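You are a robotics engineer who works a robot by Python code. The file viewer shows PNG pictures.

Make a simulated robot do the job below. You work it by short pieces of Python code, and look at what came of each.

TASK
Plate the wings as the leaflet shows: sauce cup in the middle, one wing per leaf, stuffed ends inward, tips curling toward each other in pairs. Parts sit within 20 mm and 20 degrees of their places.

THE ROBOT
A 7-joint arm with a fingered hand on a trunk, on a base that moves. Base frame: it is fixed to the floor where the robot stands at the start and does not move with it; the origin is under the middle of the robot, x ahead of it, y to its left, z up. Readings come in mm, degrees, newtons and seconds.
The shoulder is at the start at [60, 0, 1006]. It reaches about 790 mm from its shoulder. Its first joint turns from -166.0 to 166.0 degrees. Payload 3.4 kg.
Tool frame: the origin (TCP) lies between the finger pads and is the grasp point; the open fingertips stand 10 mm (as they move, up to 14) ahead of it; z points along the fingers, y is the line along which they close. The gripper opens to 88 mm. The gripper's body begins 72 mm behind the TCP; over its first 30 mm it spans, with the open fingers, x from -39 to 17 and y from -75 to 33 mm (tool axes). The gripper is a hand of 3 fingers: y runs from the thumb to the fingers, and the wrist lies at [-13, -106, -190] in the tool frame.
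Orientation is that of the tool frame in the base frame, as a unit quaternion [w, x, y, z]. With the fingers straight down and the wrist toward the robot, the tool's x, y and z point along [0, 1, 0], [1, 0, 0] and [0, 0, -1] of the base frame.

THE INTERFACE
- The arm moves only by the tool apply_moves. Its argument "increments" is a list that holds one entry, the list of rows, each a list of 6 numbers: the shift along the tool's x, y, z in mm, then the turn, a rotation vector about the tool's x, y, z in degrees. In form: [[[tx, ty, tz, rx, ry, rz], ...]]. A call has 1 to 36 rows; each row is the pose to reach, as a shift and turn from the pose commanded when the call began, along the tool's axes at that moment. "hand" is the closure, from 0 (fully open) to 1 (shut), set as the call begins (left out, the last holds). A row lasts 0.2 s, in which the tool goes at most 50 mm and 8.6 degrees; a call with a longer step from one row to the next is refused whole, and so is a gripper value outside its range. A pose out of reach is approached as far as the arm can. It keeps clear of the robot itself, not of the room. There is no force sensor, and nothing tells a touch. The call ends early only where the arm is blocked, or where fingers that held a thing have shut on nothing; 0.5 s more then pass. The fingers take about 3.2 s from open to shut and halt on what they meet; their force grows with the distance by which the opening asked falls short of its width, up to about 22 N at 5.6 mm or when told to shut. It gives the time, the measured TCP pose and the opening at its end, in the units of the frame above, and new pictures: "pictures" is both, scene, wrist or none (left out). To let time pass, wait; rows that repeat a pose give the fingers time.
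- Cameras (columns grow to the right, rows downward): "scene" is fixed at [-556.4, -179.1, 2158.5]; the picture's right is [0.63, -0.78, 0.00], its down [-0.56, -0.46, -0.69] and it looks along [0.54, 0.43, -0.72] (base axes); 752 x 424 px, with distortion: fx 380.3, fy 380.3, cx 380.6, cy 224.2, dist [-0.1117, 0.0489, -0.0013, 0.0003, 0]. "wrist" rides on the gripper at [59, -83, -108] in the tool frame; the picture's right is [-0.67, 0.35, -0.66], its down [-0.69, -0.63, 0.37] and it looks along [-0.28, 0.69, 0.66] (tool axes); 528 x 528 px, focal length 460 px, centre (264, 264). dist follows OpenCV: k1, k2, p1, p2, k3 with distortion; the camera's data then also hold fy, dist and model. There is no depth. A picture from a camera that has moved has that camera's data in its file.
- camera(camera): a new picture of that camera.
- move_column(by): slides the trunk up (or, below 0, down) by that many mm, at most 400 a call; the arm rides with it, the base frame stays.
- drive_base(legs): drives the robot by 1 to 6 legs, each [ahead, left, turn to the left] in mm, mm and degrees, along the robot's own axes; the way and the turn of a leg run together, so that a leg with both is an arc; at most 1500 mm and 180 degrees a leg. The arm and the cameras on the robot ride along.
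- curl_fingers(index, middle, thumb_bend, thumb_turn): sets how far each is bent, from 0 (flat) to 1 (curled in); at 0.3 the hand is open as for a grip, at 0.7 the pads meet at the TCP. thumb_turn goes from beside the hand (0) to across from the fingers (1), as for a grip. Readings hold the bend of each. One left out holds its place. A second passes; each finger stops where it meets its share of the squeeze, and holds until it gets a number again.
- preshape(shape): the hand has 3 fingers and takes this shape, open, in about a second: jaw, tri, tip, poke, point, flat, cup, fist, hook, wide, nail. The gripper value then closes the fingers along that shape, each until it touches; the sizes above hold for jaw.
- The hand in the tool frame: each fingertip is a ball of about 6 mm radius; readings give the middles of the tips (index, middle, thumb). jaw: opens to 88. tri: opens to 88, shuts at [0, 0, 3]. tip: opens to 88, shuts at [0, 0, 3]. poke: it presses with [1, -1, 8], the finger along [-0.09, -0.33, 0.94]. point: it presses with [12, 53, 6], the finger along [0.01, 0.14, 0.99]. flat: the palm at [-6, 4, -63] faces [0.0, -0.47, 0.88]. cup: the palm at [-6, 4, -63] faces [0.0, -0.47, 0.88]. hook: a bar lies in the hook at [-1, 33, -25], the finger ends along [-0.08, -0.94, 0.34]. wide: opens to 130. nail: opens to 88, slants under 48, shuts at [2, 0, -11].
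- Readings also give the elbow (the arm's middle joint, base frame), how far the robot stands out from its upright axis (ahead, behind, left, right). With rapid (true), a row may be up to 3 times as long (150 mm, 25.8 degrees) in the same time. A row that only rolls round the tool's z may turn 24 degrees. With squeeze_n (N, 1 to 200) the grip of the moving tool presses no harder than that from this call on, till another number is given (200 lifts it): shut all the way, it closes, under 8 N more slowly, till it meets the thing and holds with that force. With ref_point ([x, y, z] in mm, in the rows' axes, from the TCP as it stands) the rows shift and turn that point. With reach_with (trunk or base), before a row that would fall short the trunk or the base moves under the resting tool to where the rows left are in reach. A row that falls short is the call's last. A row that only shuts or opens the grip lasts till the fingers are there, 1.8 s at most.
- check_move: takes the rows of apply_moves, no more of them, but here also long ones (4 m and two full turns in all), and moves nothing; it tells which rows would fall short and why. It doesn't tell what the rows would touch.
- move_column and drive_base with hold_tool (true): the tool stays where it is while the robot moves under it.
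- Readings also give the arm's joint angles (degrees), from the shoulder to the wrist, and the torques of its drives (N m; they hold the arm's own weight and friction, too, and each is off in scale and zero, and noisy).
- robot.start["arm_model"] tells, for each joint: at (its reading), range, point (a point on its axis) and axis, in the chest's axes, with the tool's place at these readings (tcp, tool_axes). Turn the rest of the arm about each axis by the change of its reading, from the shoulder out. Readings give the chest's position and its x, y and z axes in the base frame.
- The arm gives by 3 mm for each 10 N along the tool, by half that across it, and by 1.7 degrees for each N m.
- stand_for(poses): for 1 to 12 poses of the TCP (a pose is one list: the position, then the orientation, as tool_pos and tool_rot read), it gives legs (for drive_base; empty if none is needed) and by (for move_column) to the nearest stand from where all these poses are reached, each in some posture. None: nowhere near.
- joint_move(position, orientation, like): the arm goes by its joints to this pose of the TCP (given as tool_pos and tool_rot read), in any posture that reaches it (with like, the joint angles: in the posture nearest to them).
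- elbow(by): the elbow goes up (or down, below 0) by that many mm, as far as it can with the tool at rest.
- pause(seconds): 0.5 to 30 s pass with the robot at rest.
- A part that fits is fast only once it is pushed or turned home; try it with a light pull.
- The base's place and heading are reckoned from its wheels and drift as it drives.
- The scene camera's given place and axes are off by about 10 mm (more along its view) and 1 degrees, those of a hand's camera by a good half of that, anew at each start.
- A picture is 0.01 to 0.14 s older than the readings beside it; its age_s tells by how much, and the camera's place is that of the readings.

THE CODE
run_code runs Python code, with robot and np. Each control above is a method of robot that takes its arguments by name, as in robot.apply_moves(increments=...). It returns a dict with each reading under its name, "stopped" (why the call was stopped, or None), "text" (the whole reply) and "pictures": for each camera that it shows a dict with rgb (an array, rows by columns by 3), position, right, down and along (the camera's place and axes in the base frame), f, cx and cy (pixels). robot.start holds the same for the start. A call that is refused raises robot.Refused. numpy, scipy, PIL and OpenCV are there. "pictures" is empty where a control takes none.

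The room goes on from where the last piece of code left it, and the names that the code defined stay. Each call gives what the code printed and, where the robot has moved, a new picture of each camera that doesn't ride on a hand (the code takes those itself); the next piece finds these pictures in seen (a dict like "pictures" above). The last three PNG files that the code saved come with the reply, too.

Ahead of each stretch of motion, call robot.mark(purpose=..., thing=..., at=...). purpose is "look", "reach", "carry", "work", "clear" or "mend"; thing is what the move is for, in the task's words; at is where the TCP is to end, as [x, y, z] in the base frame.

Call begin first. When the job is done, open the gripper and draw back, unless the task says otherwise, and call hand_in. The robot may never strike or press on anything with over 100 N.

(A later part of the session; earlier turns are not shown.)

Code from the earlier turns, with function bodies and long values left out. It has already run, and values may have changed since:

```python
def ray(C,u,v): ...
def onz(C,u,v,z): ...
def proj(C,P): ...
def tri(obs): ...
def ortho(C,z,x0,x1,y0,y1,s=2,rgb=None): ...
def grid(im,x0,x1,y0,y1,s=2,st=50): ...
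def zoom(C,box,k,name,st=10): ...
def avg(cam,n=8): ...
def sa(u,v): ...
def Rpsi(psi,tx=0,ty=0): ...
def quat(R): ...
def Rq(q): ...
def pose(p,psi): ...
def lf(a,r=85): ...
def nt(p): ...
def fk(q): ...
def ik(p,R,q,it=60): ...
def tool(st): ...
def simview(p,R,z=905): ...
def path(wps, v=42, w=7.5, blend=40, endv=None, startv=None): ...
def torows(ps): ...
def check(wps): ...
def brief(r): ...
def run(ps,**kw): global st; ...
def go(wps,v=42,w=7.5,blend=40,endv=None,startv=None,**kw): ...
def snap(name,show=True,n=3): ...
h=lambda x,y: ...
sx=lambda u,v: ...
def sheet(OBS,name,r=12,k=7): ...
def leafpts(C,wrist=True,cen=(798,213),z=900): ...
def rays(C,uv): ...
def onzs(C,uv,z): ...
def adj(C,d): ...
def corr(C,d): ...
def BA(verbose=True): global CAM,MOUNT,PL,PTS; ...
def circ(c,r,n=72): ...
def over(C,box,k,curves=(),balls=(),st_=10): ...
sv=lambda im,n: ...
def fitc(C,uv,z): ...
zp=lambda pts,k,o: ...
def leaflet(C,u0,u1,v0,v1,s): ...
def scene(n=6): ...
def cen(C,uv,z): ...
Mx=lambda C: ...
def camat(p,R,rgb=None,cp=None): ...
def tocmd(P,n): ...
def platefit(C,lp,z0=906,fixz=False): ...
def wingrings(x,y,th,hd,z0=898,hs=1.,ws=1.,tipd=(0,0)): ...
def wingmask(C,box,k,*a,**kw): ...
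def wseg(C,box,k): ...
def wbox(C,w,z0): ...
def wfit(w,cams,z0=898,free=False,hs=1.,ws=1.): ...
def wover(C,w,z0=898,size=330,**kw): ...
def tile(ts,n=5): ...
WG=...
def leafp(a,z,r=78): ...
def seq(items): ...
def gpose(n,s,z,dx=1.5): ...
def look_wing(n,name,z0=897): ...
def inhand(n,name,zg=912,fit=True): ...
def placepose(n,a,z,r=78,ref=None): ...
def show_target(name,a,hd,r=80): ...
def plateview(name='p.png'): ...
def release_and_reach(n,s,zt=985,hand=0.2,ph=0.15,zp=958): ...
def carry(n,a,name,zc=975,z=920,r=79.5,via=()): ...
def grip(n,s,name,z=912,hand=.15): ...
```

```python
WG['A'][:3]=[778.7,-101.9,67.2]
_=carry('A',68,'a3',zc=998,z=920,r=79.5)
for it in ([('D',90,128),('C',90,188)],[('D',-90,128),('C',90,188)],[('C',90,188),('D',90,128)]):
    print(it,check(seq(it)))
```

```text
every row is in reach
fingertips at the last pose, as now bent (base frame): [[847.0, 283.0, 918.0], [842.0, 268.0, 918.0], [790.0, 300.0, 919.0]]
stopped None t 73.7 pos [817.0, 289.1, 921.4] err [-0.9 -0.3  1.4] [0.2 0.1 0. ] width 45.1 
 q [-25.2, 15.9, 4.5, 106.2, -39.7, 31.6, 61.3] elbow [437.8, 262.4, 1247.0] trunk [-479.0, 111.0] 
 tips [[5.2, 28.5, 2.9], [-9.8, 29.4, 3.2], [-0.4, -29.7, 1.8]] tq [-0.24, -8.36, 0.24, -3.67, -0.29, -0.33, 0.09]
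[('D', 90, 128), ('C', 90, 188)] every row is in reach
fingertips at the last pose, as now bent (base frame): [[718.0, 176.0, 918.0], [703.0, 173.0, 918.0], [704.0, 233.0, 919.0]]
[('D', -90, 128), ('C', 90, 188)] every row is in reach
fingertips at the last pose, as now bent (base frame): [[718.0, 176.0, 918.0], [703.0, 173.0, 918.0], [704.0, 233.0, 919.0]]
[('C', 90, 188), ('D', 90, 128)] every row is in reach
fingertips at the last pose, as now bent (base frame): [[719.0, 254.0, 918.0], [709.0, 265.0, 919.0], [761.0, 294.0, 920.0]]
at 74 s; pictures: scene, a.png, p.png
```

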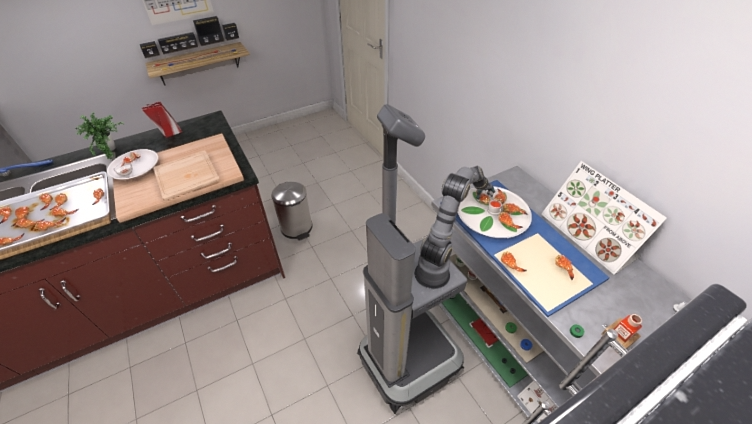

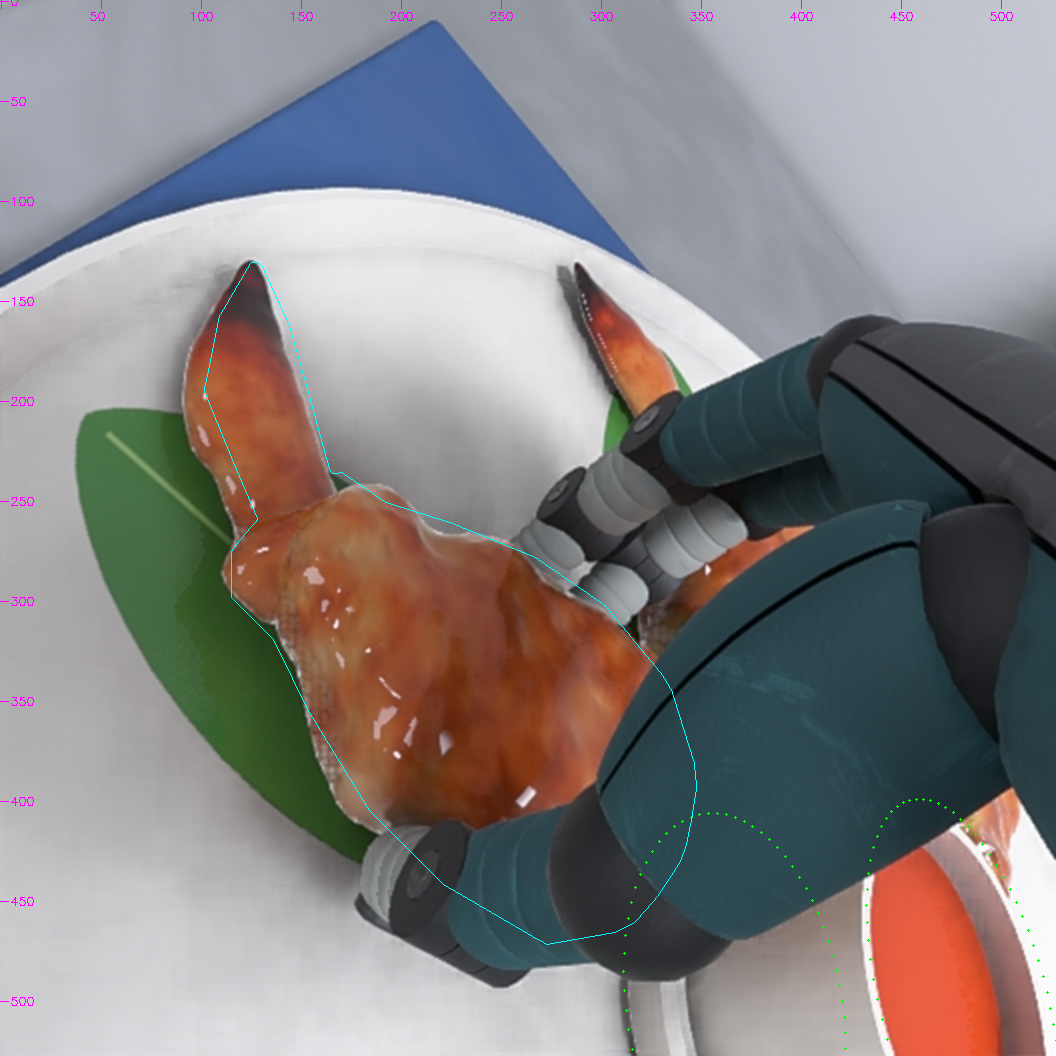

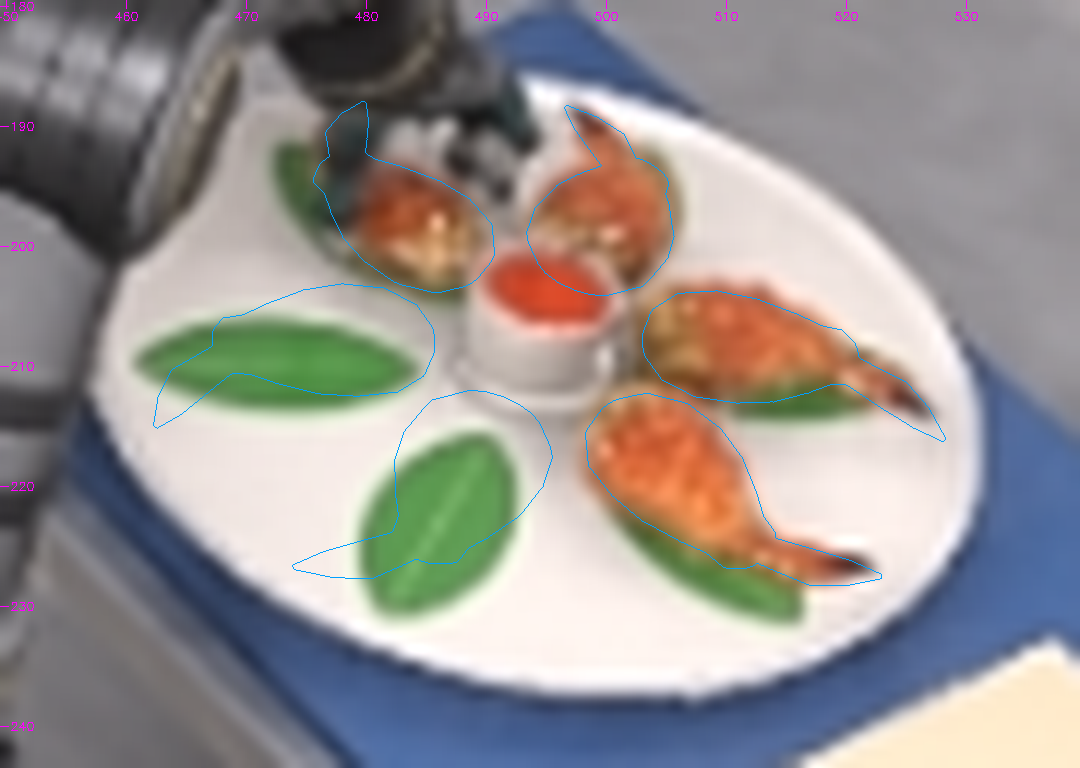

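```python
WG['D'][:3]=[554,23.5,241]
if release_and_reach('D',90,zt=1000,hand=.27,ph=.27): x,C,S=look_wing('D','d1');plateview()
```

```text
every row is in reach
fingertips at the last pose, as now bent (base frame): [[582.0, 13.0, 908.0], [576.0, -1.0, 908.0], [529.0, 36.0, 909.0]]
stopped None t 74.8 pos [816.9, 289.2, 921.9] err [-1.  -0.2  1.9] [0.2 0.1 0. ] width 63.9 
 q [-25.2, 15.8, 4.6, 106.2, -39.6, 31.6, 61.2] elbow [438.2, 263.1, 1244.8] trunk [-479.0, 111.0] 
 tips [[4.1, 37.8, 3.1], [-9.9, 38.8, 3.6], [-0.7, -39.4, 1.7]] tq [-0.22, -8.14, 0.23, -3.69, -0.27, -0.19, 0.09]
stopped None t 78.9 pos [553.8, 19.9, 956.7] err [-0.8 -2.7 -1.3] [-0.1  0.1 -0.1] width 64.5 
 q [-12.9, -31.0, -42.3, 139.4, -14.4, 29.6, -11.8] elbow [221.0, 242.2, 1243.6] trunk [-479.0, 111.0] 
 tips [[4.1, 37.8, 3.1], [-9.9, 38.8, 3.6], [-0.7, -39.4, 1.7]] tq [-0.32, 1.09, 2.17, -3.67, 0.11, -0.45, 0.11]
fit [ 5.548e+02  2.590e+01  2.434e+02 -5.000e-01  1.000e-01] 0.08 prior [554.   23.5 241.    1. ]
at 79 s; pictures: scene, a.png, b.png, p.png
```

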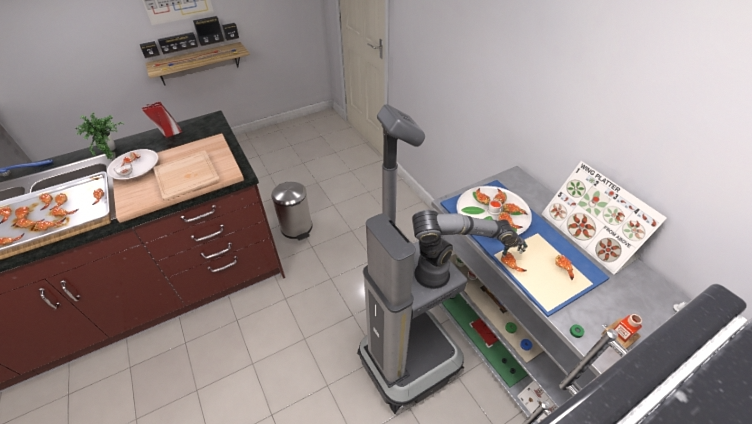

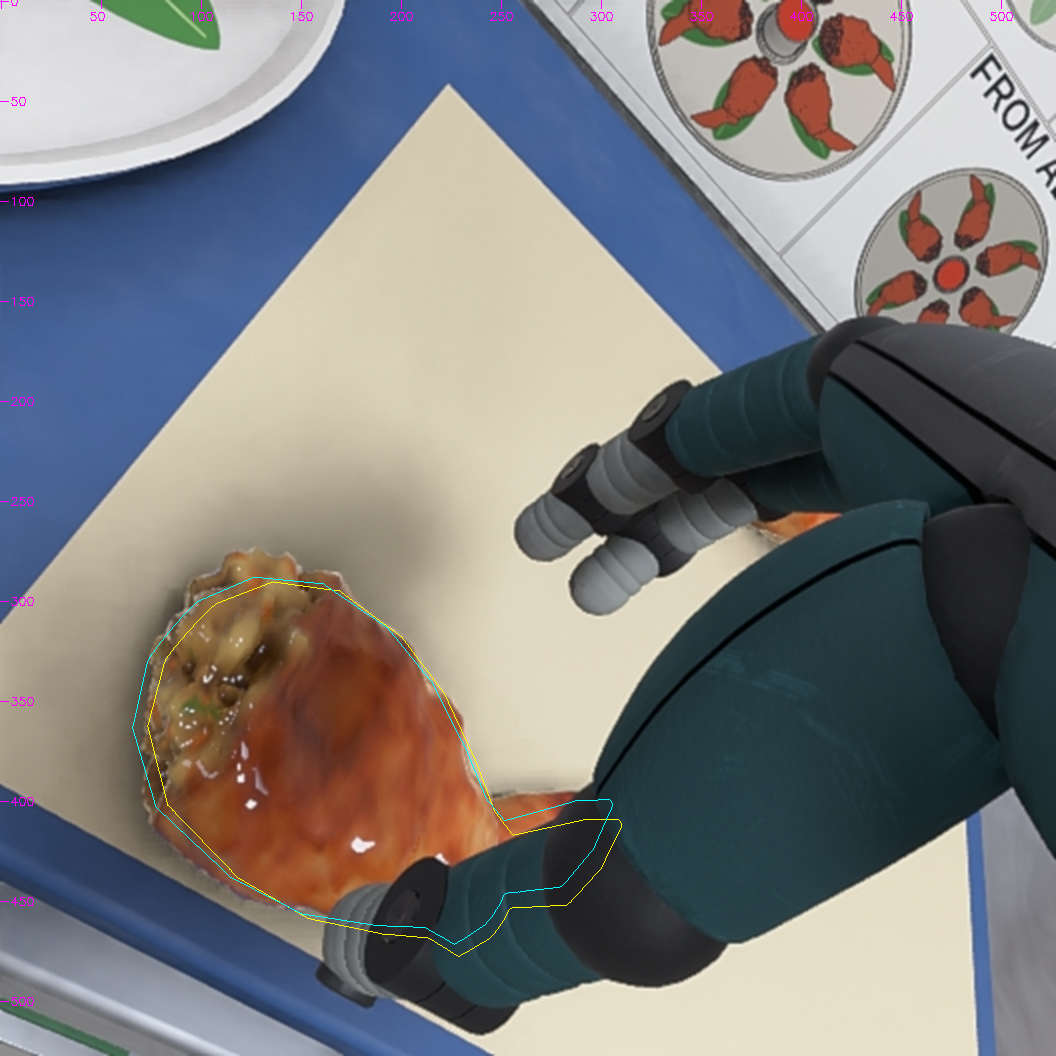

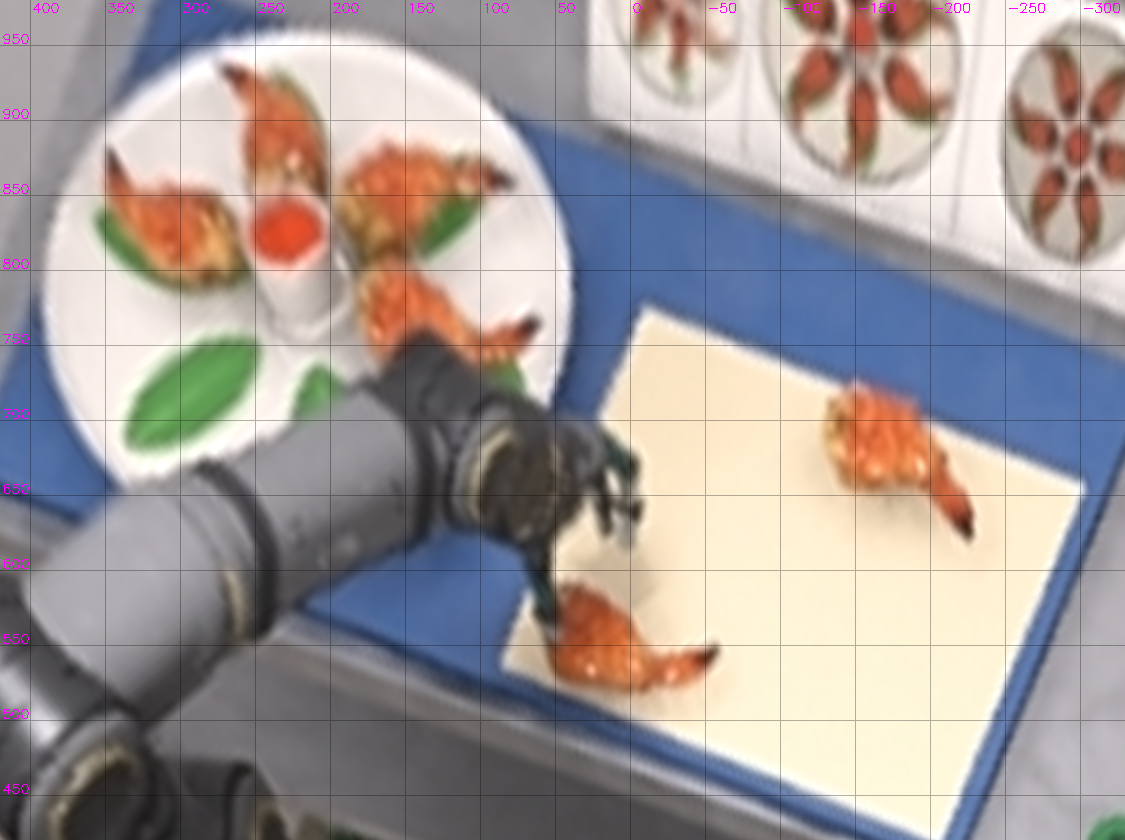

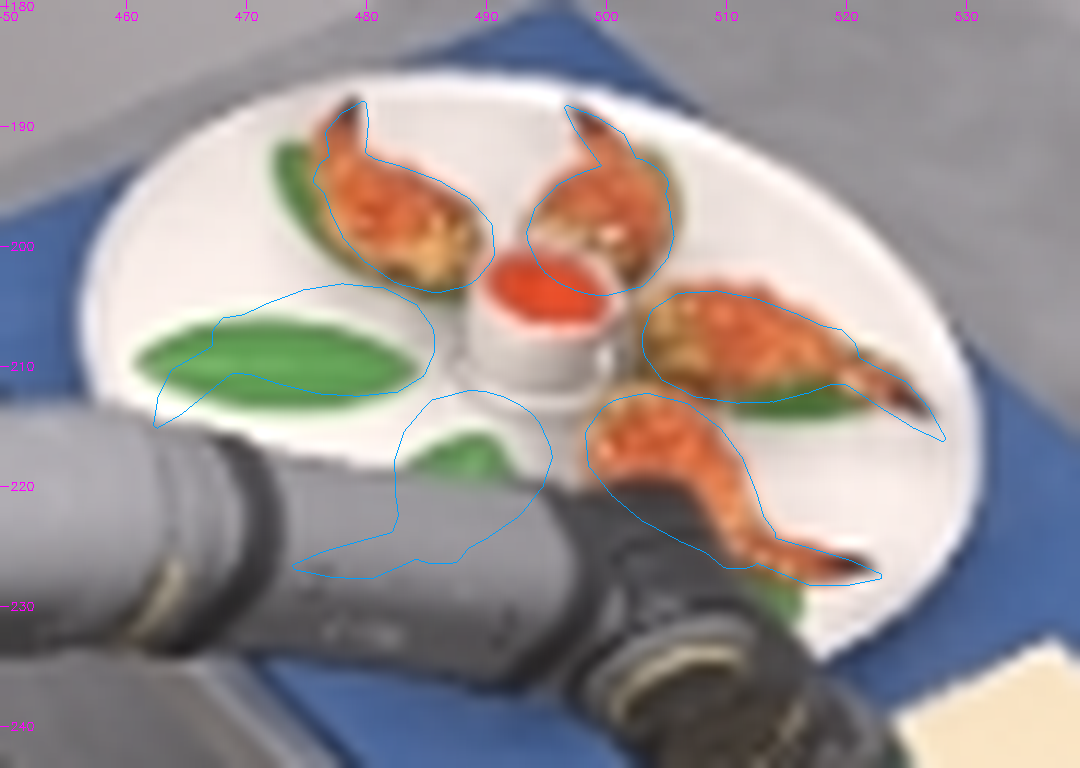

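```python
WG['D'][:3]=[555.5,26,242]
print(check([gpose('D',90,912.5),gpose('D',90,975),(leafp(128,975),Rpsi(218)),(leafp(128,920),Rpsi(218))]))
x,C,S=grip('D',90,'d2',z=912.5)
```

```text
every row is in reach
fingertips at the last pose, as now bent (base frame): [[711.0, 248.0, 917.0], [702.0, 260.0, 917.0], [768.0, 299.0, 919.0]]
stopped None t 80.3 pos [555.8, 24.6, 911.2] err [-0.3 -0.5 -1.3] [-0.  -0.2  0.1] width 74.1 
 q [-17.8, -26.7, -49.8, 144.4, -13.0, 19.6, -15.8] elbow [238.3, 230.3, 1247.3] trunk [-479.0, 111.0] 
 tips [[5.5, 43.6, 3.3], [-10.6, 42.5, 3.6], [0.3, -44.5, 2.0]] tq [-0.5, 0.65, 1.8, -3.59, 0.07, -0.45, 0.12]
stopped None t 82.0 pos [556.1, 24.6, 911.0] err [-0.  -0.5 -1.5] [-0.  -0.2  0.1] width 47.0 
 q [-17.8, -26.7, -49.8, 144.4, -12.9, 19.6, -15.8] elbow [238.3, 230.3, 1247.3] trunk [-479.0, 111.0] 
 tips [[4.7, 29.8, 2.5], [-8.6, 30.8, 3.3], [0.2, -30.7, 2.4]] tq [-0.63, 0.71, 1.51, -3.49, 0.02, -0.55, 0.05]
fit [ 5.545e+02  2.540e+01  2.348e+02  0.000e+00 -2.000e-01] 0.06 prior [555.5  26.  242.    1. ]
at 82 s; pictures: scene, d2.png, h.png
```

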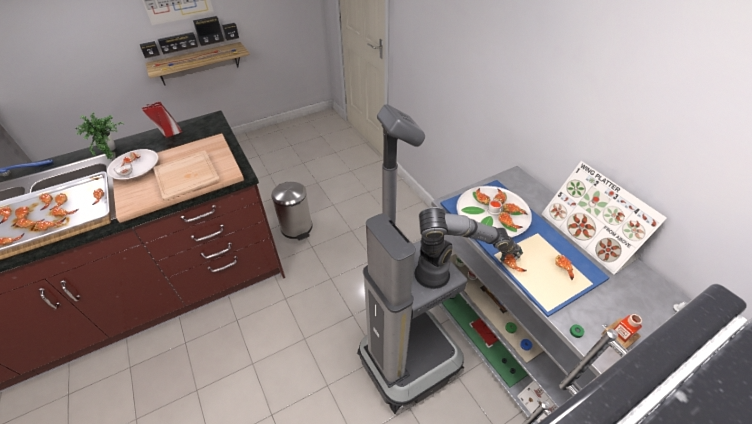

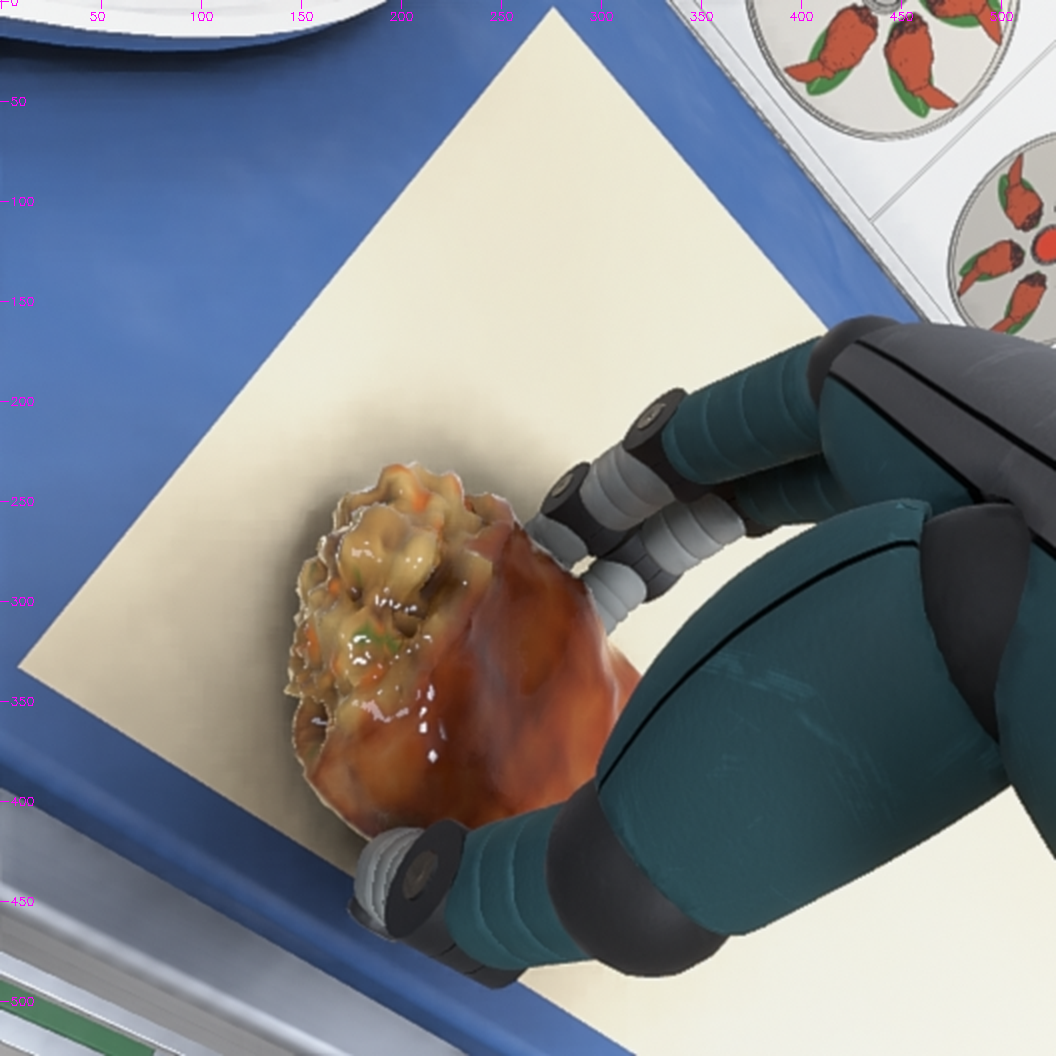

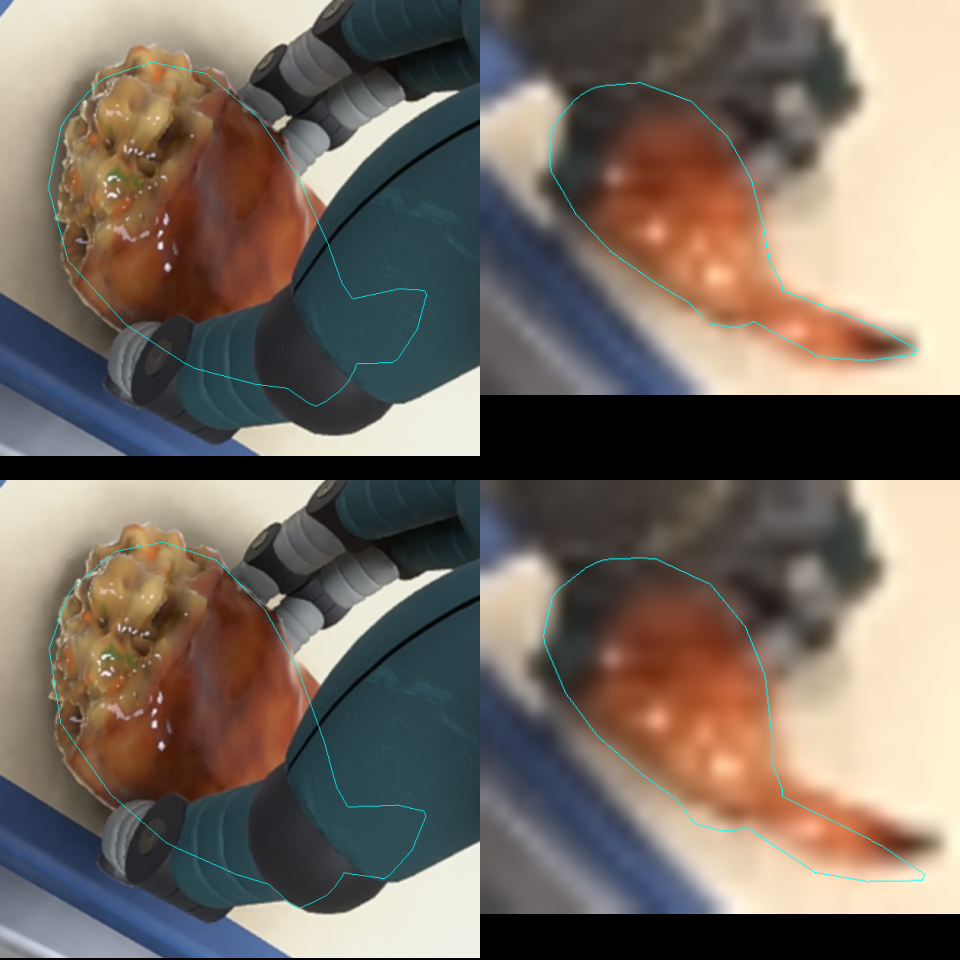

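```python
WG['D'][:3]=[555.5,25.6,241.5]
_=carry('D',128,'d3',zc=980,z=920,r=80)
```

```text
every row is in reach
fingertips at the last pose, as now bent (base frame): [[715.0, 254.0, 917.0], [707.0, 265.0, 917.0], [760.0, 296.0, 919.0]]
stopped None t 86.8 pos [736.1, 276.6, 921.3] err [ 0.5 -0.6  1.3] [ 0.3 -0.1  0.4] width 46.5 
 q [-20.2, 37.8, 16.8, 74.6, -23.4, 103.7, 159.8] elbow [522.3, 263.9, 1190.6] trunk [-479.0, 111.0] 
 tips [[4.7, 29.8, 2.5], [-8.6, 30.8, 3.3], [0.2, -30.7, 2.4]] tq [-1.03, -10.02, 0.97, -2.36, -0.06, 0.34, 0.02]
at 87 s; pictures: scene, a.png, p.png
```

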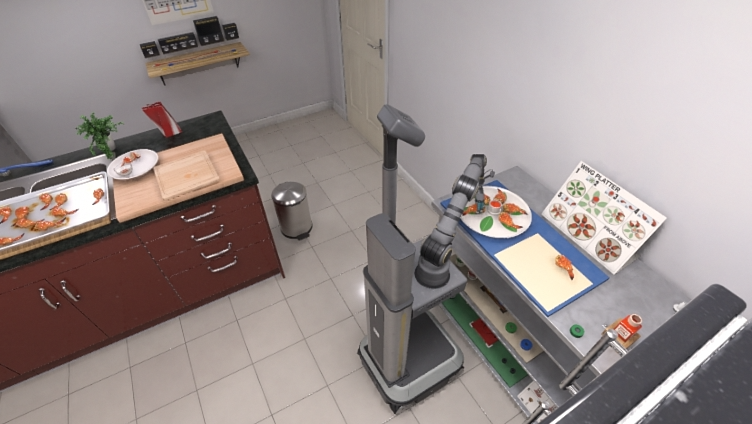

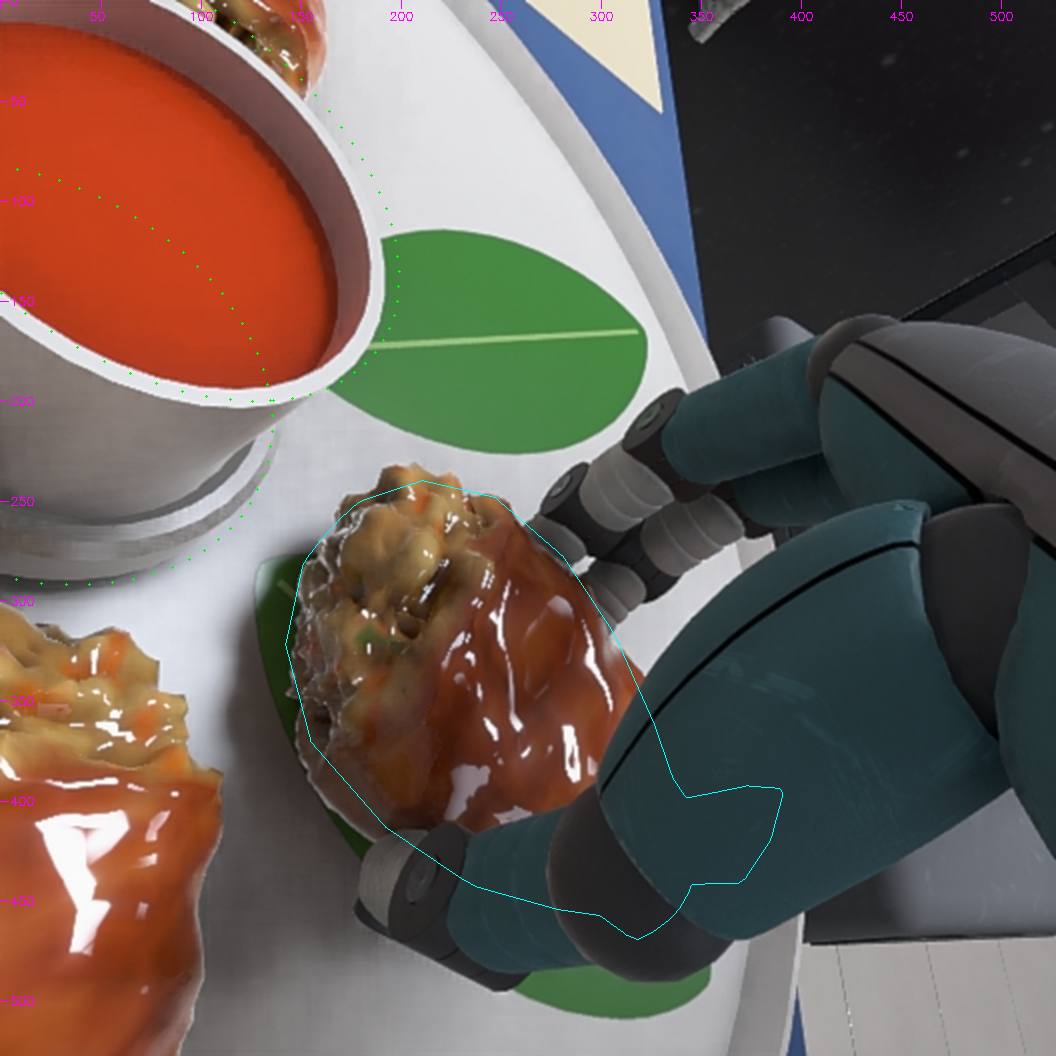

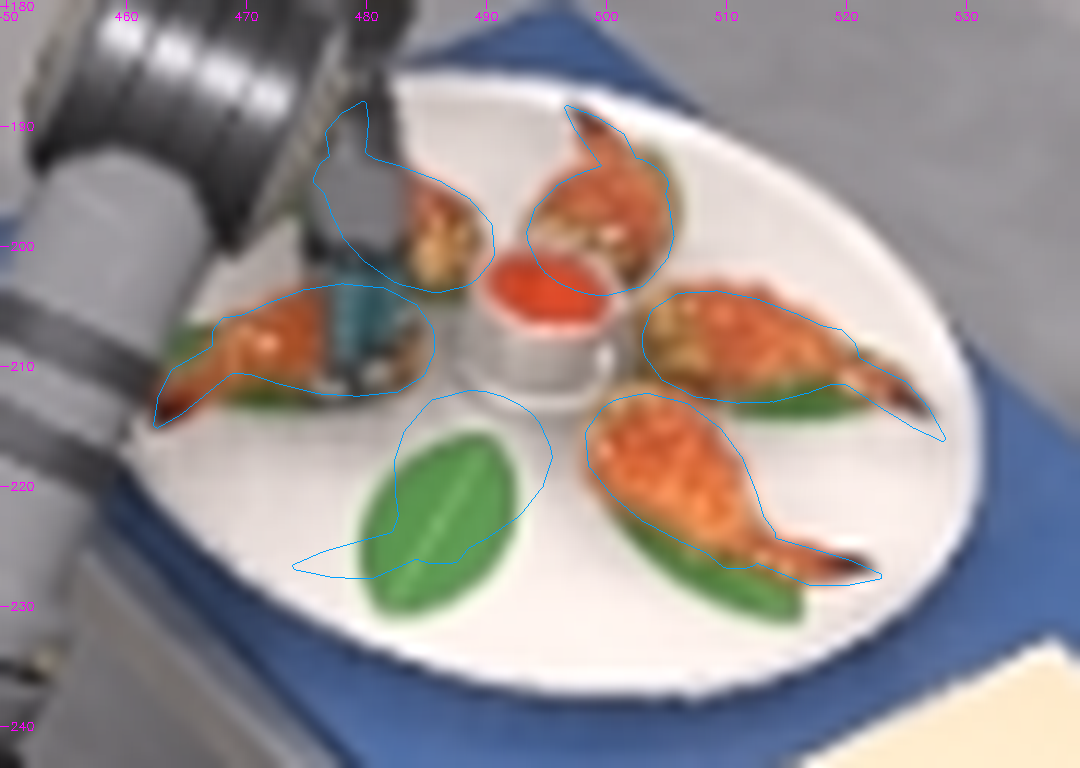

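```python
WG['C'][:3]=[686.5,-164.5,255.5]
if release_and_reach('C',90,zt=990,hand=.25,ph=.25): x,C,S=look_wing('C','c1');plateview()
```

```text
every row is in reach
fingertips at the last pose, as now bent (base frame): [[718.0, -169.0, 908.0], [715.0, -182.0, 908.0], [658.0, -158.0, 909.0]]
stopped None t 88.6 pos [734.4, 275.4, 920.8] err [-1.2 -1.8  0.8] [ 0.3 -0.1  0.4] width 65.6 
 q [-20.1, 37.6, 16.8, 75.1, -23.4, 103.4, 159.9] elbow [517.9, 262.7, 1189.3] trunk [-479.0, 111.0] 
 tips [[5.5, 39.0, 2.9], [-9.2, 38.6, 3.0], [0.0, -39.4, 2.9]] tq [0.1, -11.19, 0.92, -3.01, -0.23, 0.37, 0.04]
stopped None t 94.1 pos [688.2, -168.0, 958.1] err [ 0.9 -2.8  0.1] [-0.1  0.1 -0. ] width 65.6 
 q [49.8, 33.0, 15.9, 75.2, 21.8, 47.0, -54.7] elbow [403.3, 95.9, 1205.4] trunk [-479.0, 111.0] 
 tips [[5.5, 39.0, 2.9], [-9.2, 38.6, 3.0], [0.0, -39.4, 2.9]] tq [-0.8, -11.12, 1.42, -3.95, 0.19, -0.23, 0.14]
fit [ 685.6 -164.4  254.8   -1.5    0.8] 0.06 prior [ 686.5 -164.5  255.5   -1. ]
at 94 s; pictures: scene, a.png, b.png, p.png
```

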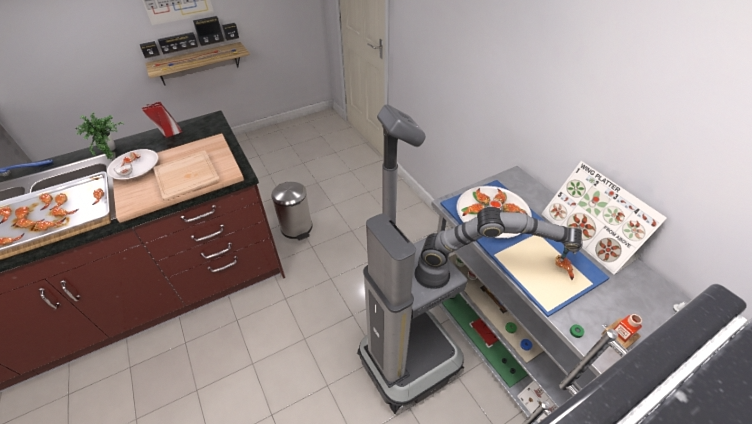

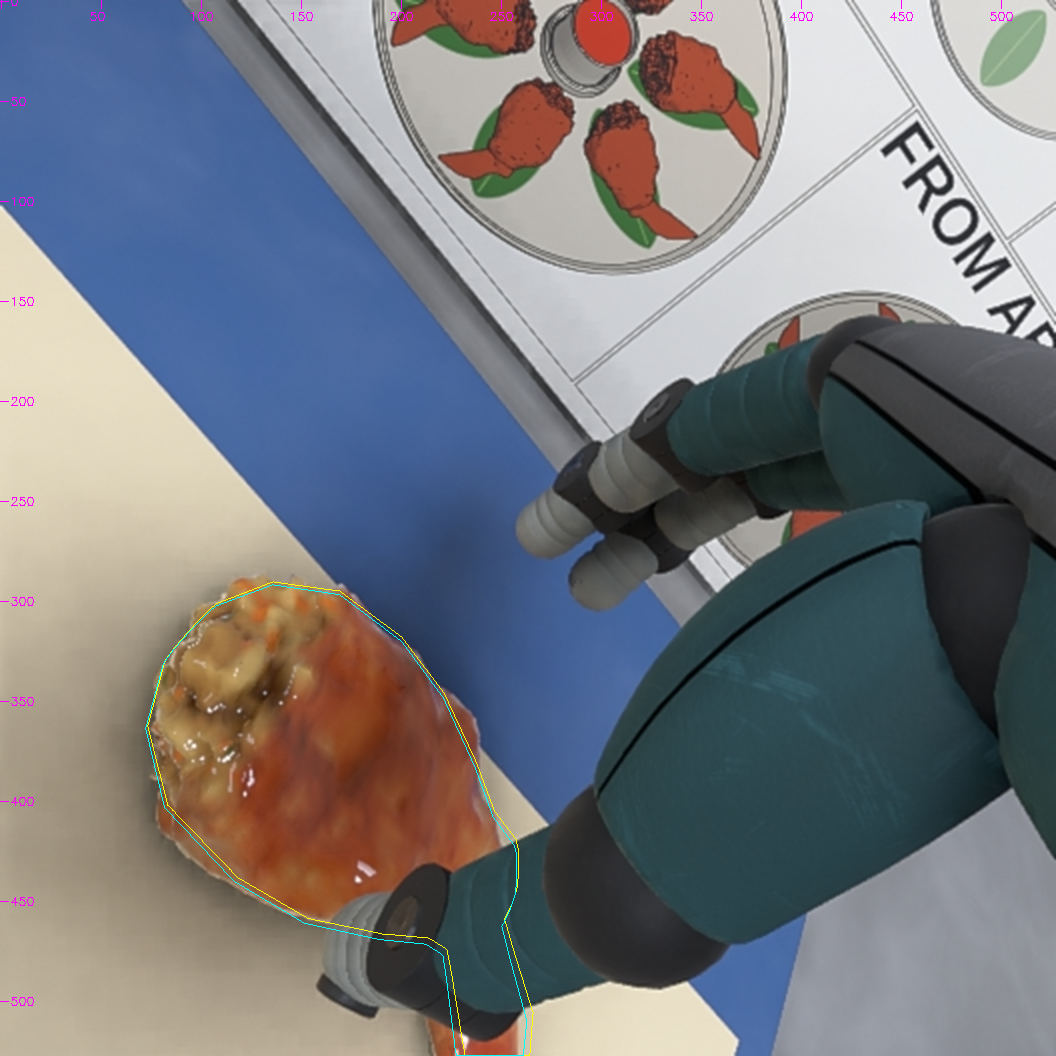

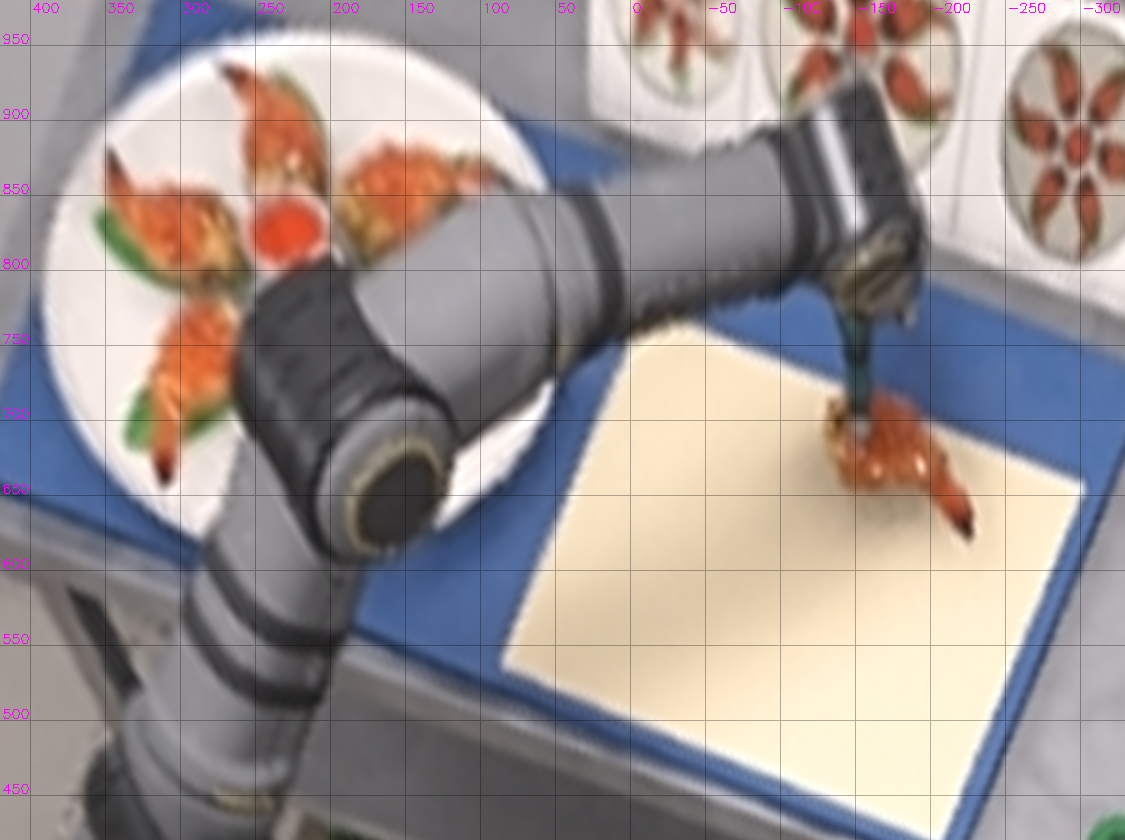

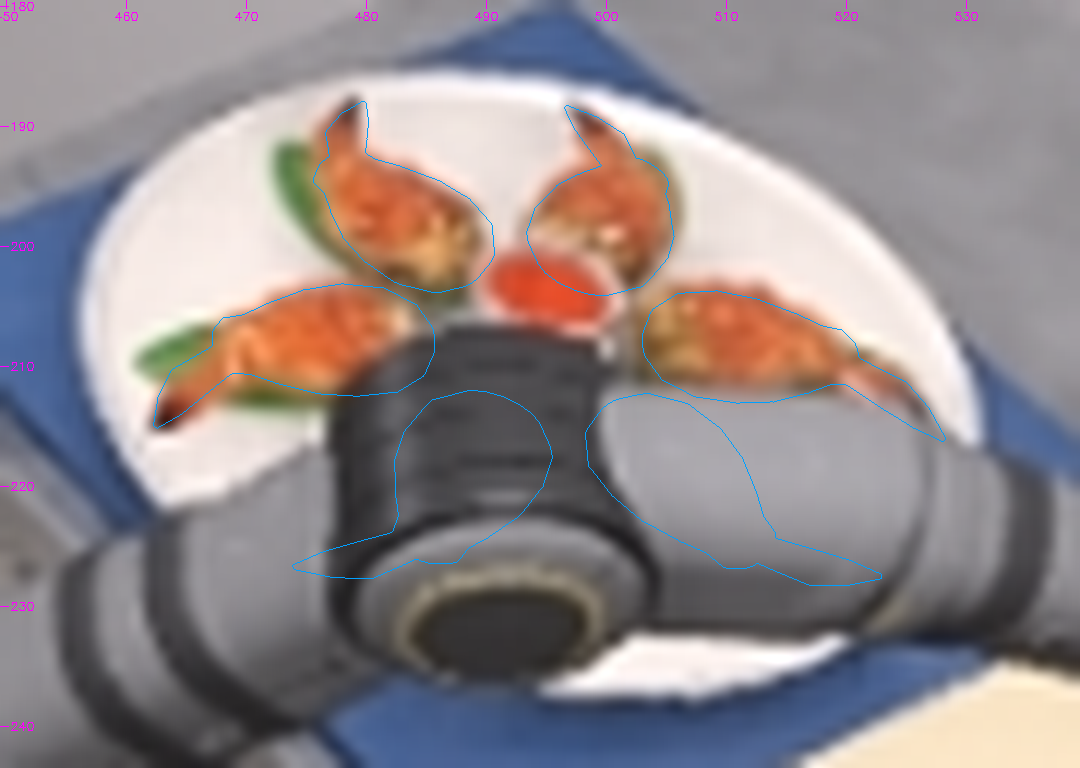

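```python
WG['C'][:3]=[685.6,-164.6,255.5]
x,C,S=grip('C',90,'c2',z=912)
```

```text
stopped None t 95.4 pos [686.6, -165.1, 911.3] err [ 0.2  0.2 -0.7] [ 0.1  0.1 -0. ] width 73.8 
 q [51.0, 35.7, 17.1, 80.0, 23.4, 40.4, -58.9] elbow [405.3, 86.9, 1199.9] trunk [-479.0, 111.0] 
 tips [[4.6, 43.7, 2.5], [-9.3, 43.1, 3.4], [0.1, -42.9, 1.9]] tq [-0.12, -10.46, 1.84, -3.79, 0.26, -0.23, 0.05]
stopped None t 97.1 pos [686.5, -165.1, 911.6] err [ 0.1  0.2 -0.4] [-0.1  0.1 -0. ] width 46.9 
 q [50.9, 35.7, 17.1, 80.0, 23.4, 40.4, -58.9] elbow [405.3, 86.9, 1199.9] trunk [-479.0, 111.0] 
 tips [[4.5, 28.7, 2.9], [-9.5, 29.4, 3.2], [0.1, -30.4, 2.2]] tq [-0.3, -10.6, 1.4, -3.83, 0.3, -0.26, 0.06]
fit [ 6.835e+02 -1.649e+02  2.500e+02 -0.000e+00 -2.000e-01] 0.04 prior [ 685.6 -164.6  255.5   -1. ]
at 97 s; pictures: scene, c2.png, h.png
```

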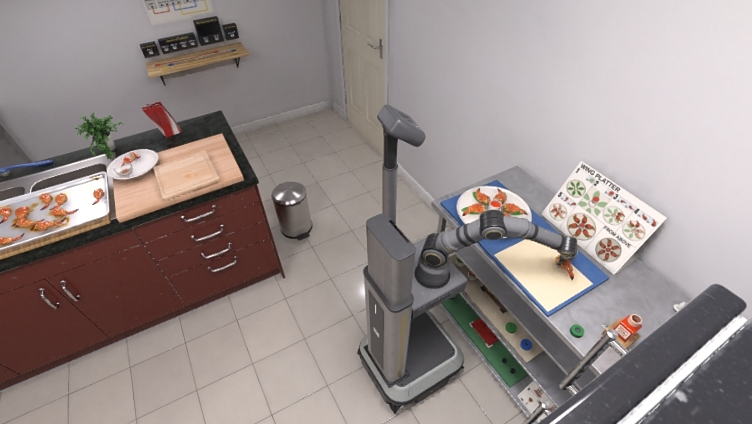

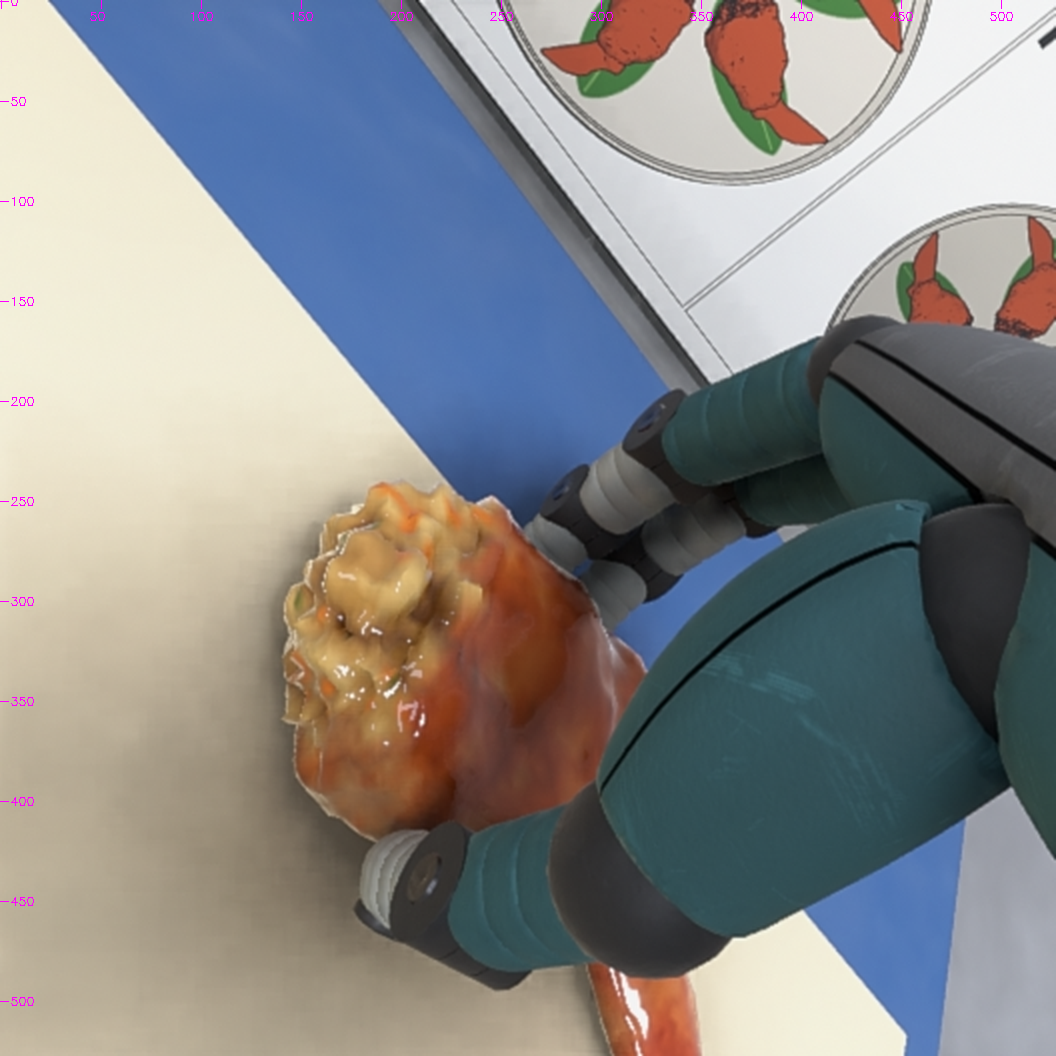

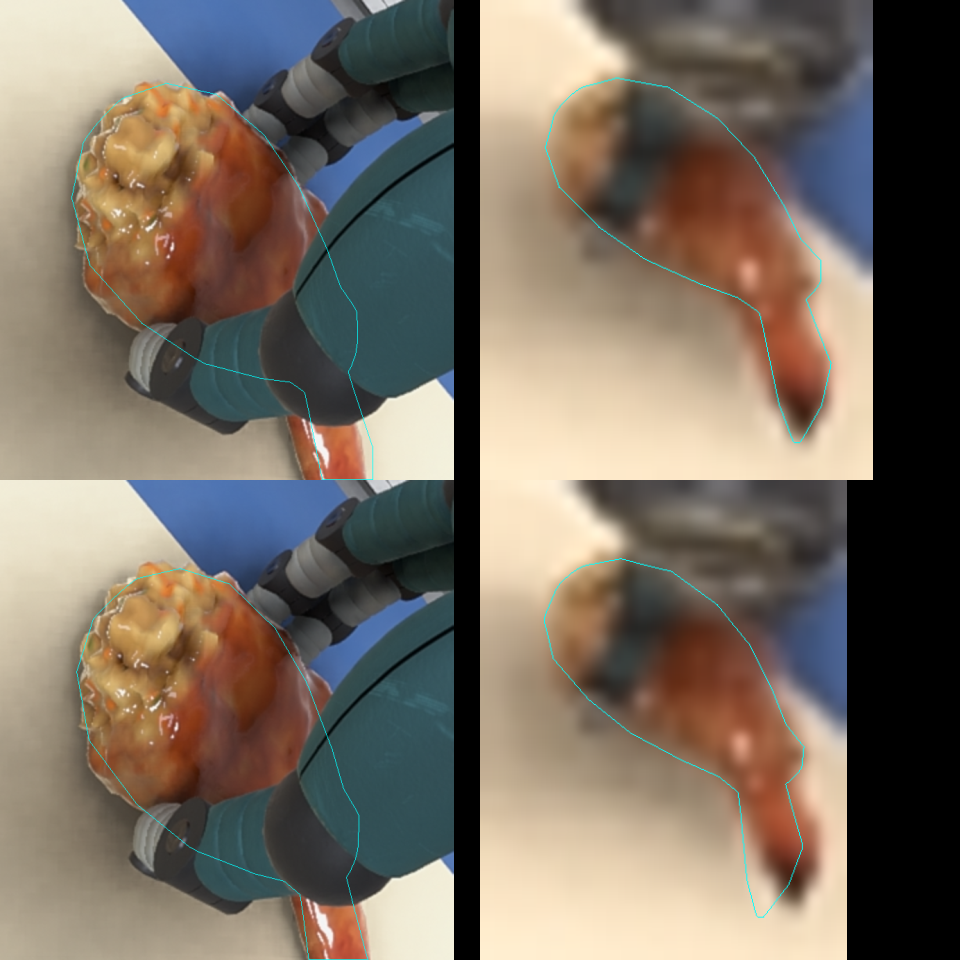

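```python
WG['C'][:3]=[685,-164.7,255]
_=carry('C',188,'c3',zc=980,z=920,r=80)
```

```text
every row is in reach
fingertips at the last pose, as now bent (base frame): [[716.0, 173.0, 917.0], [702.0, 170.0, 917.0], [702.0, 231.0, 918.0]]
stopped None t 100.9 pos [707.0, 200.9, 920.2] err [ 0.6 -0.9  0.2] [ 0.1 -0.2  0.1] width 46.3 
 q [3.2, 9.7, 33.1, 116.2, -47.2, 65.8, 115.6] elbow [409.8, 240.4, 1255.3] trunk [-479.0, 111.0] 
 tips [[4.5, 28.7, 2.9], [-9.5, 29.4, 3.2], [0.1, -30.4, 2.2]] tq [0.18, -5.42, 0.48, -2.43, -0.24, 0.27, 0.1]
at 101 s; pictures: scene, a.png, p.png
```

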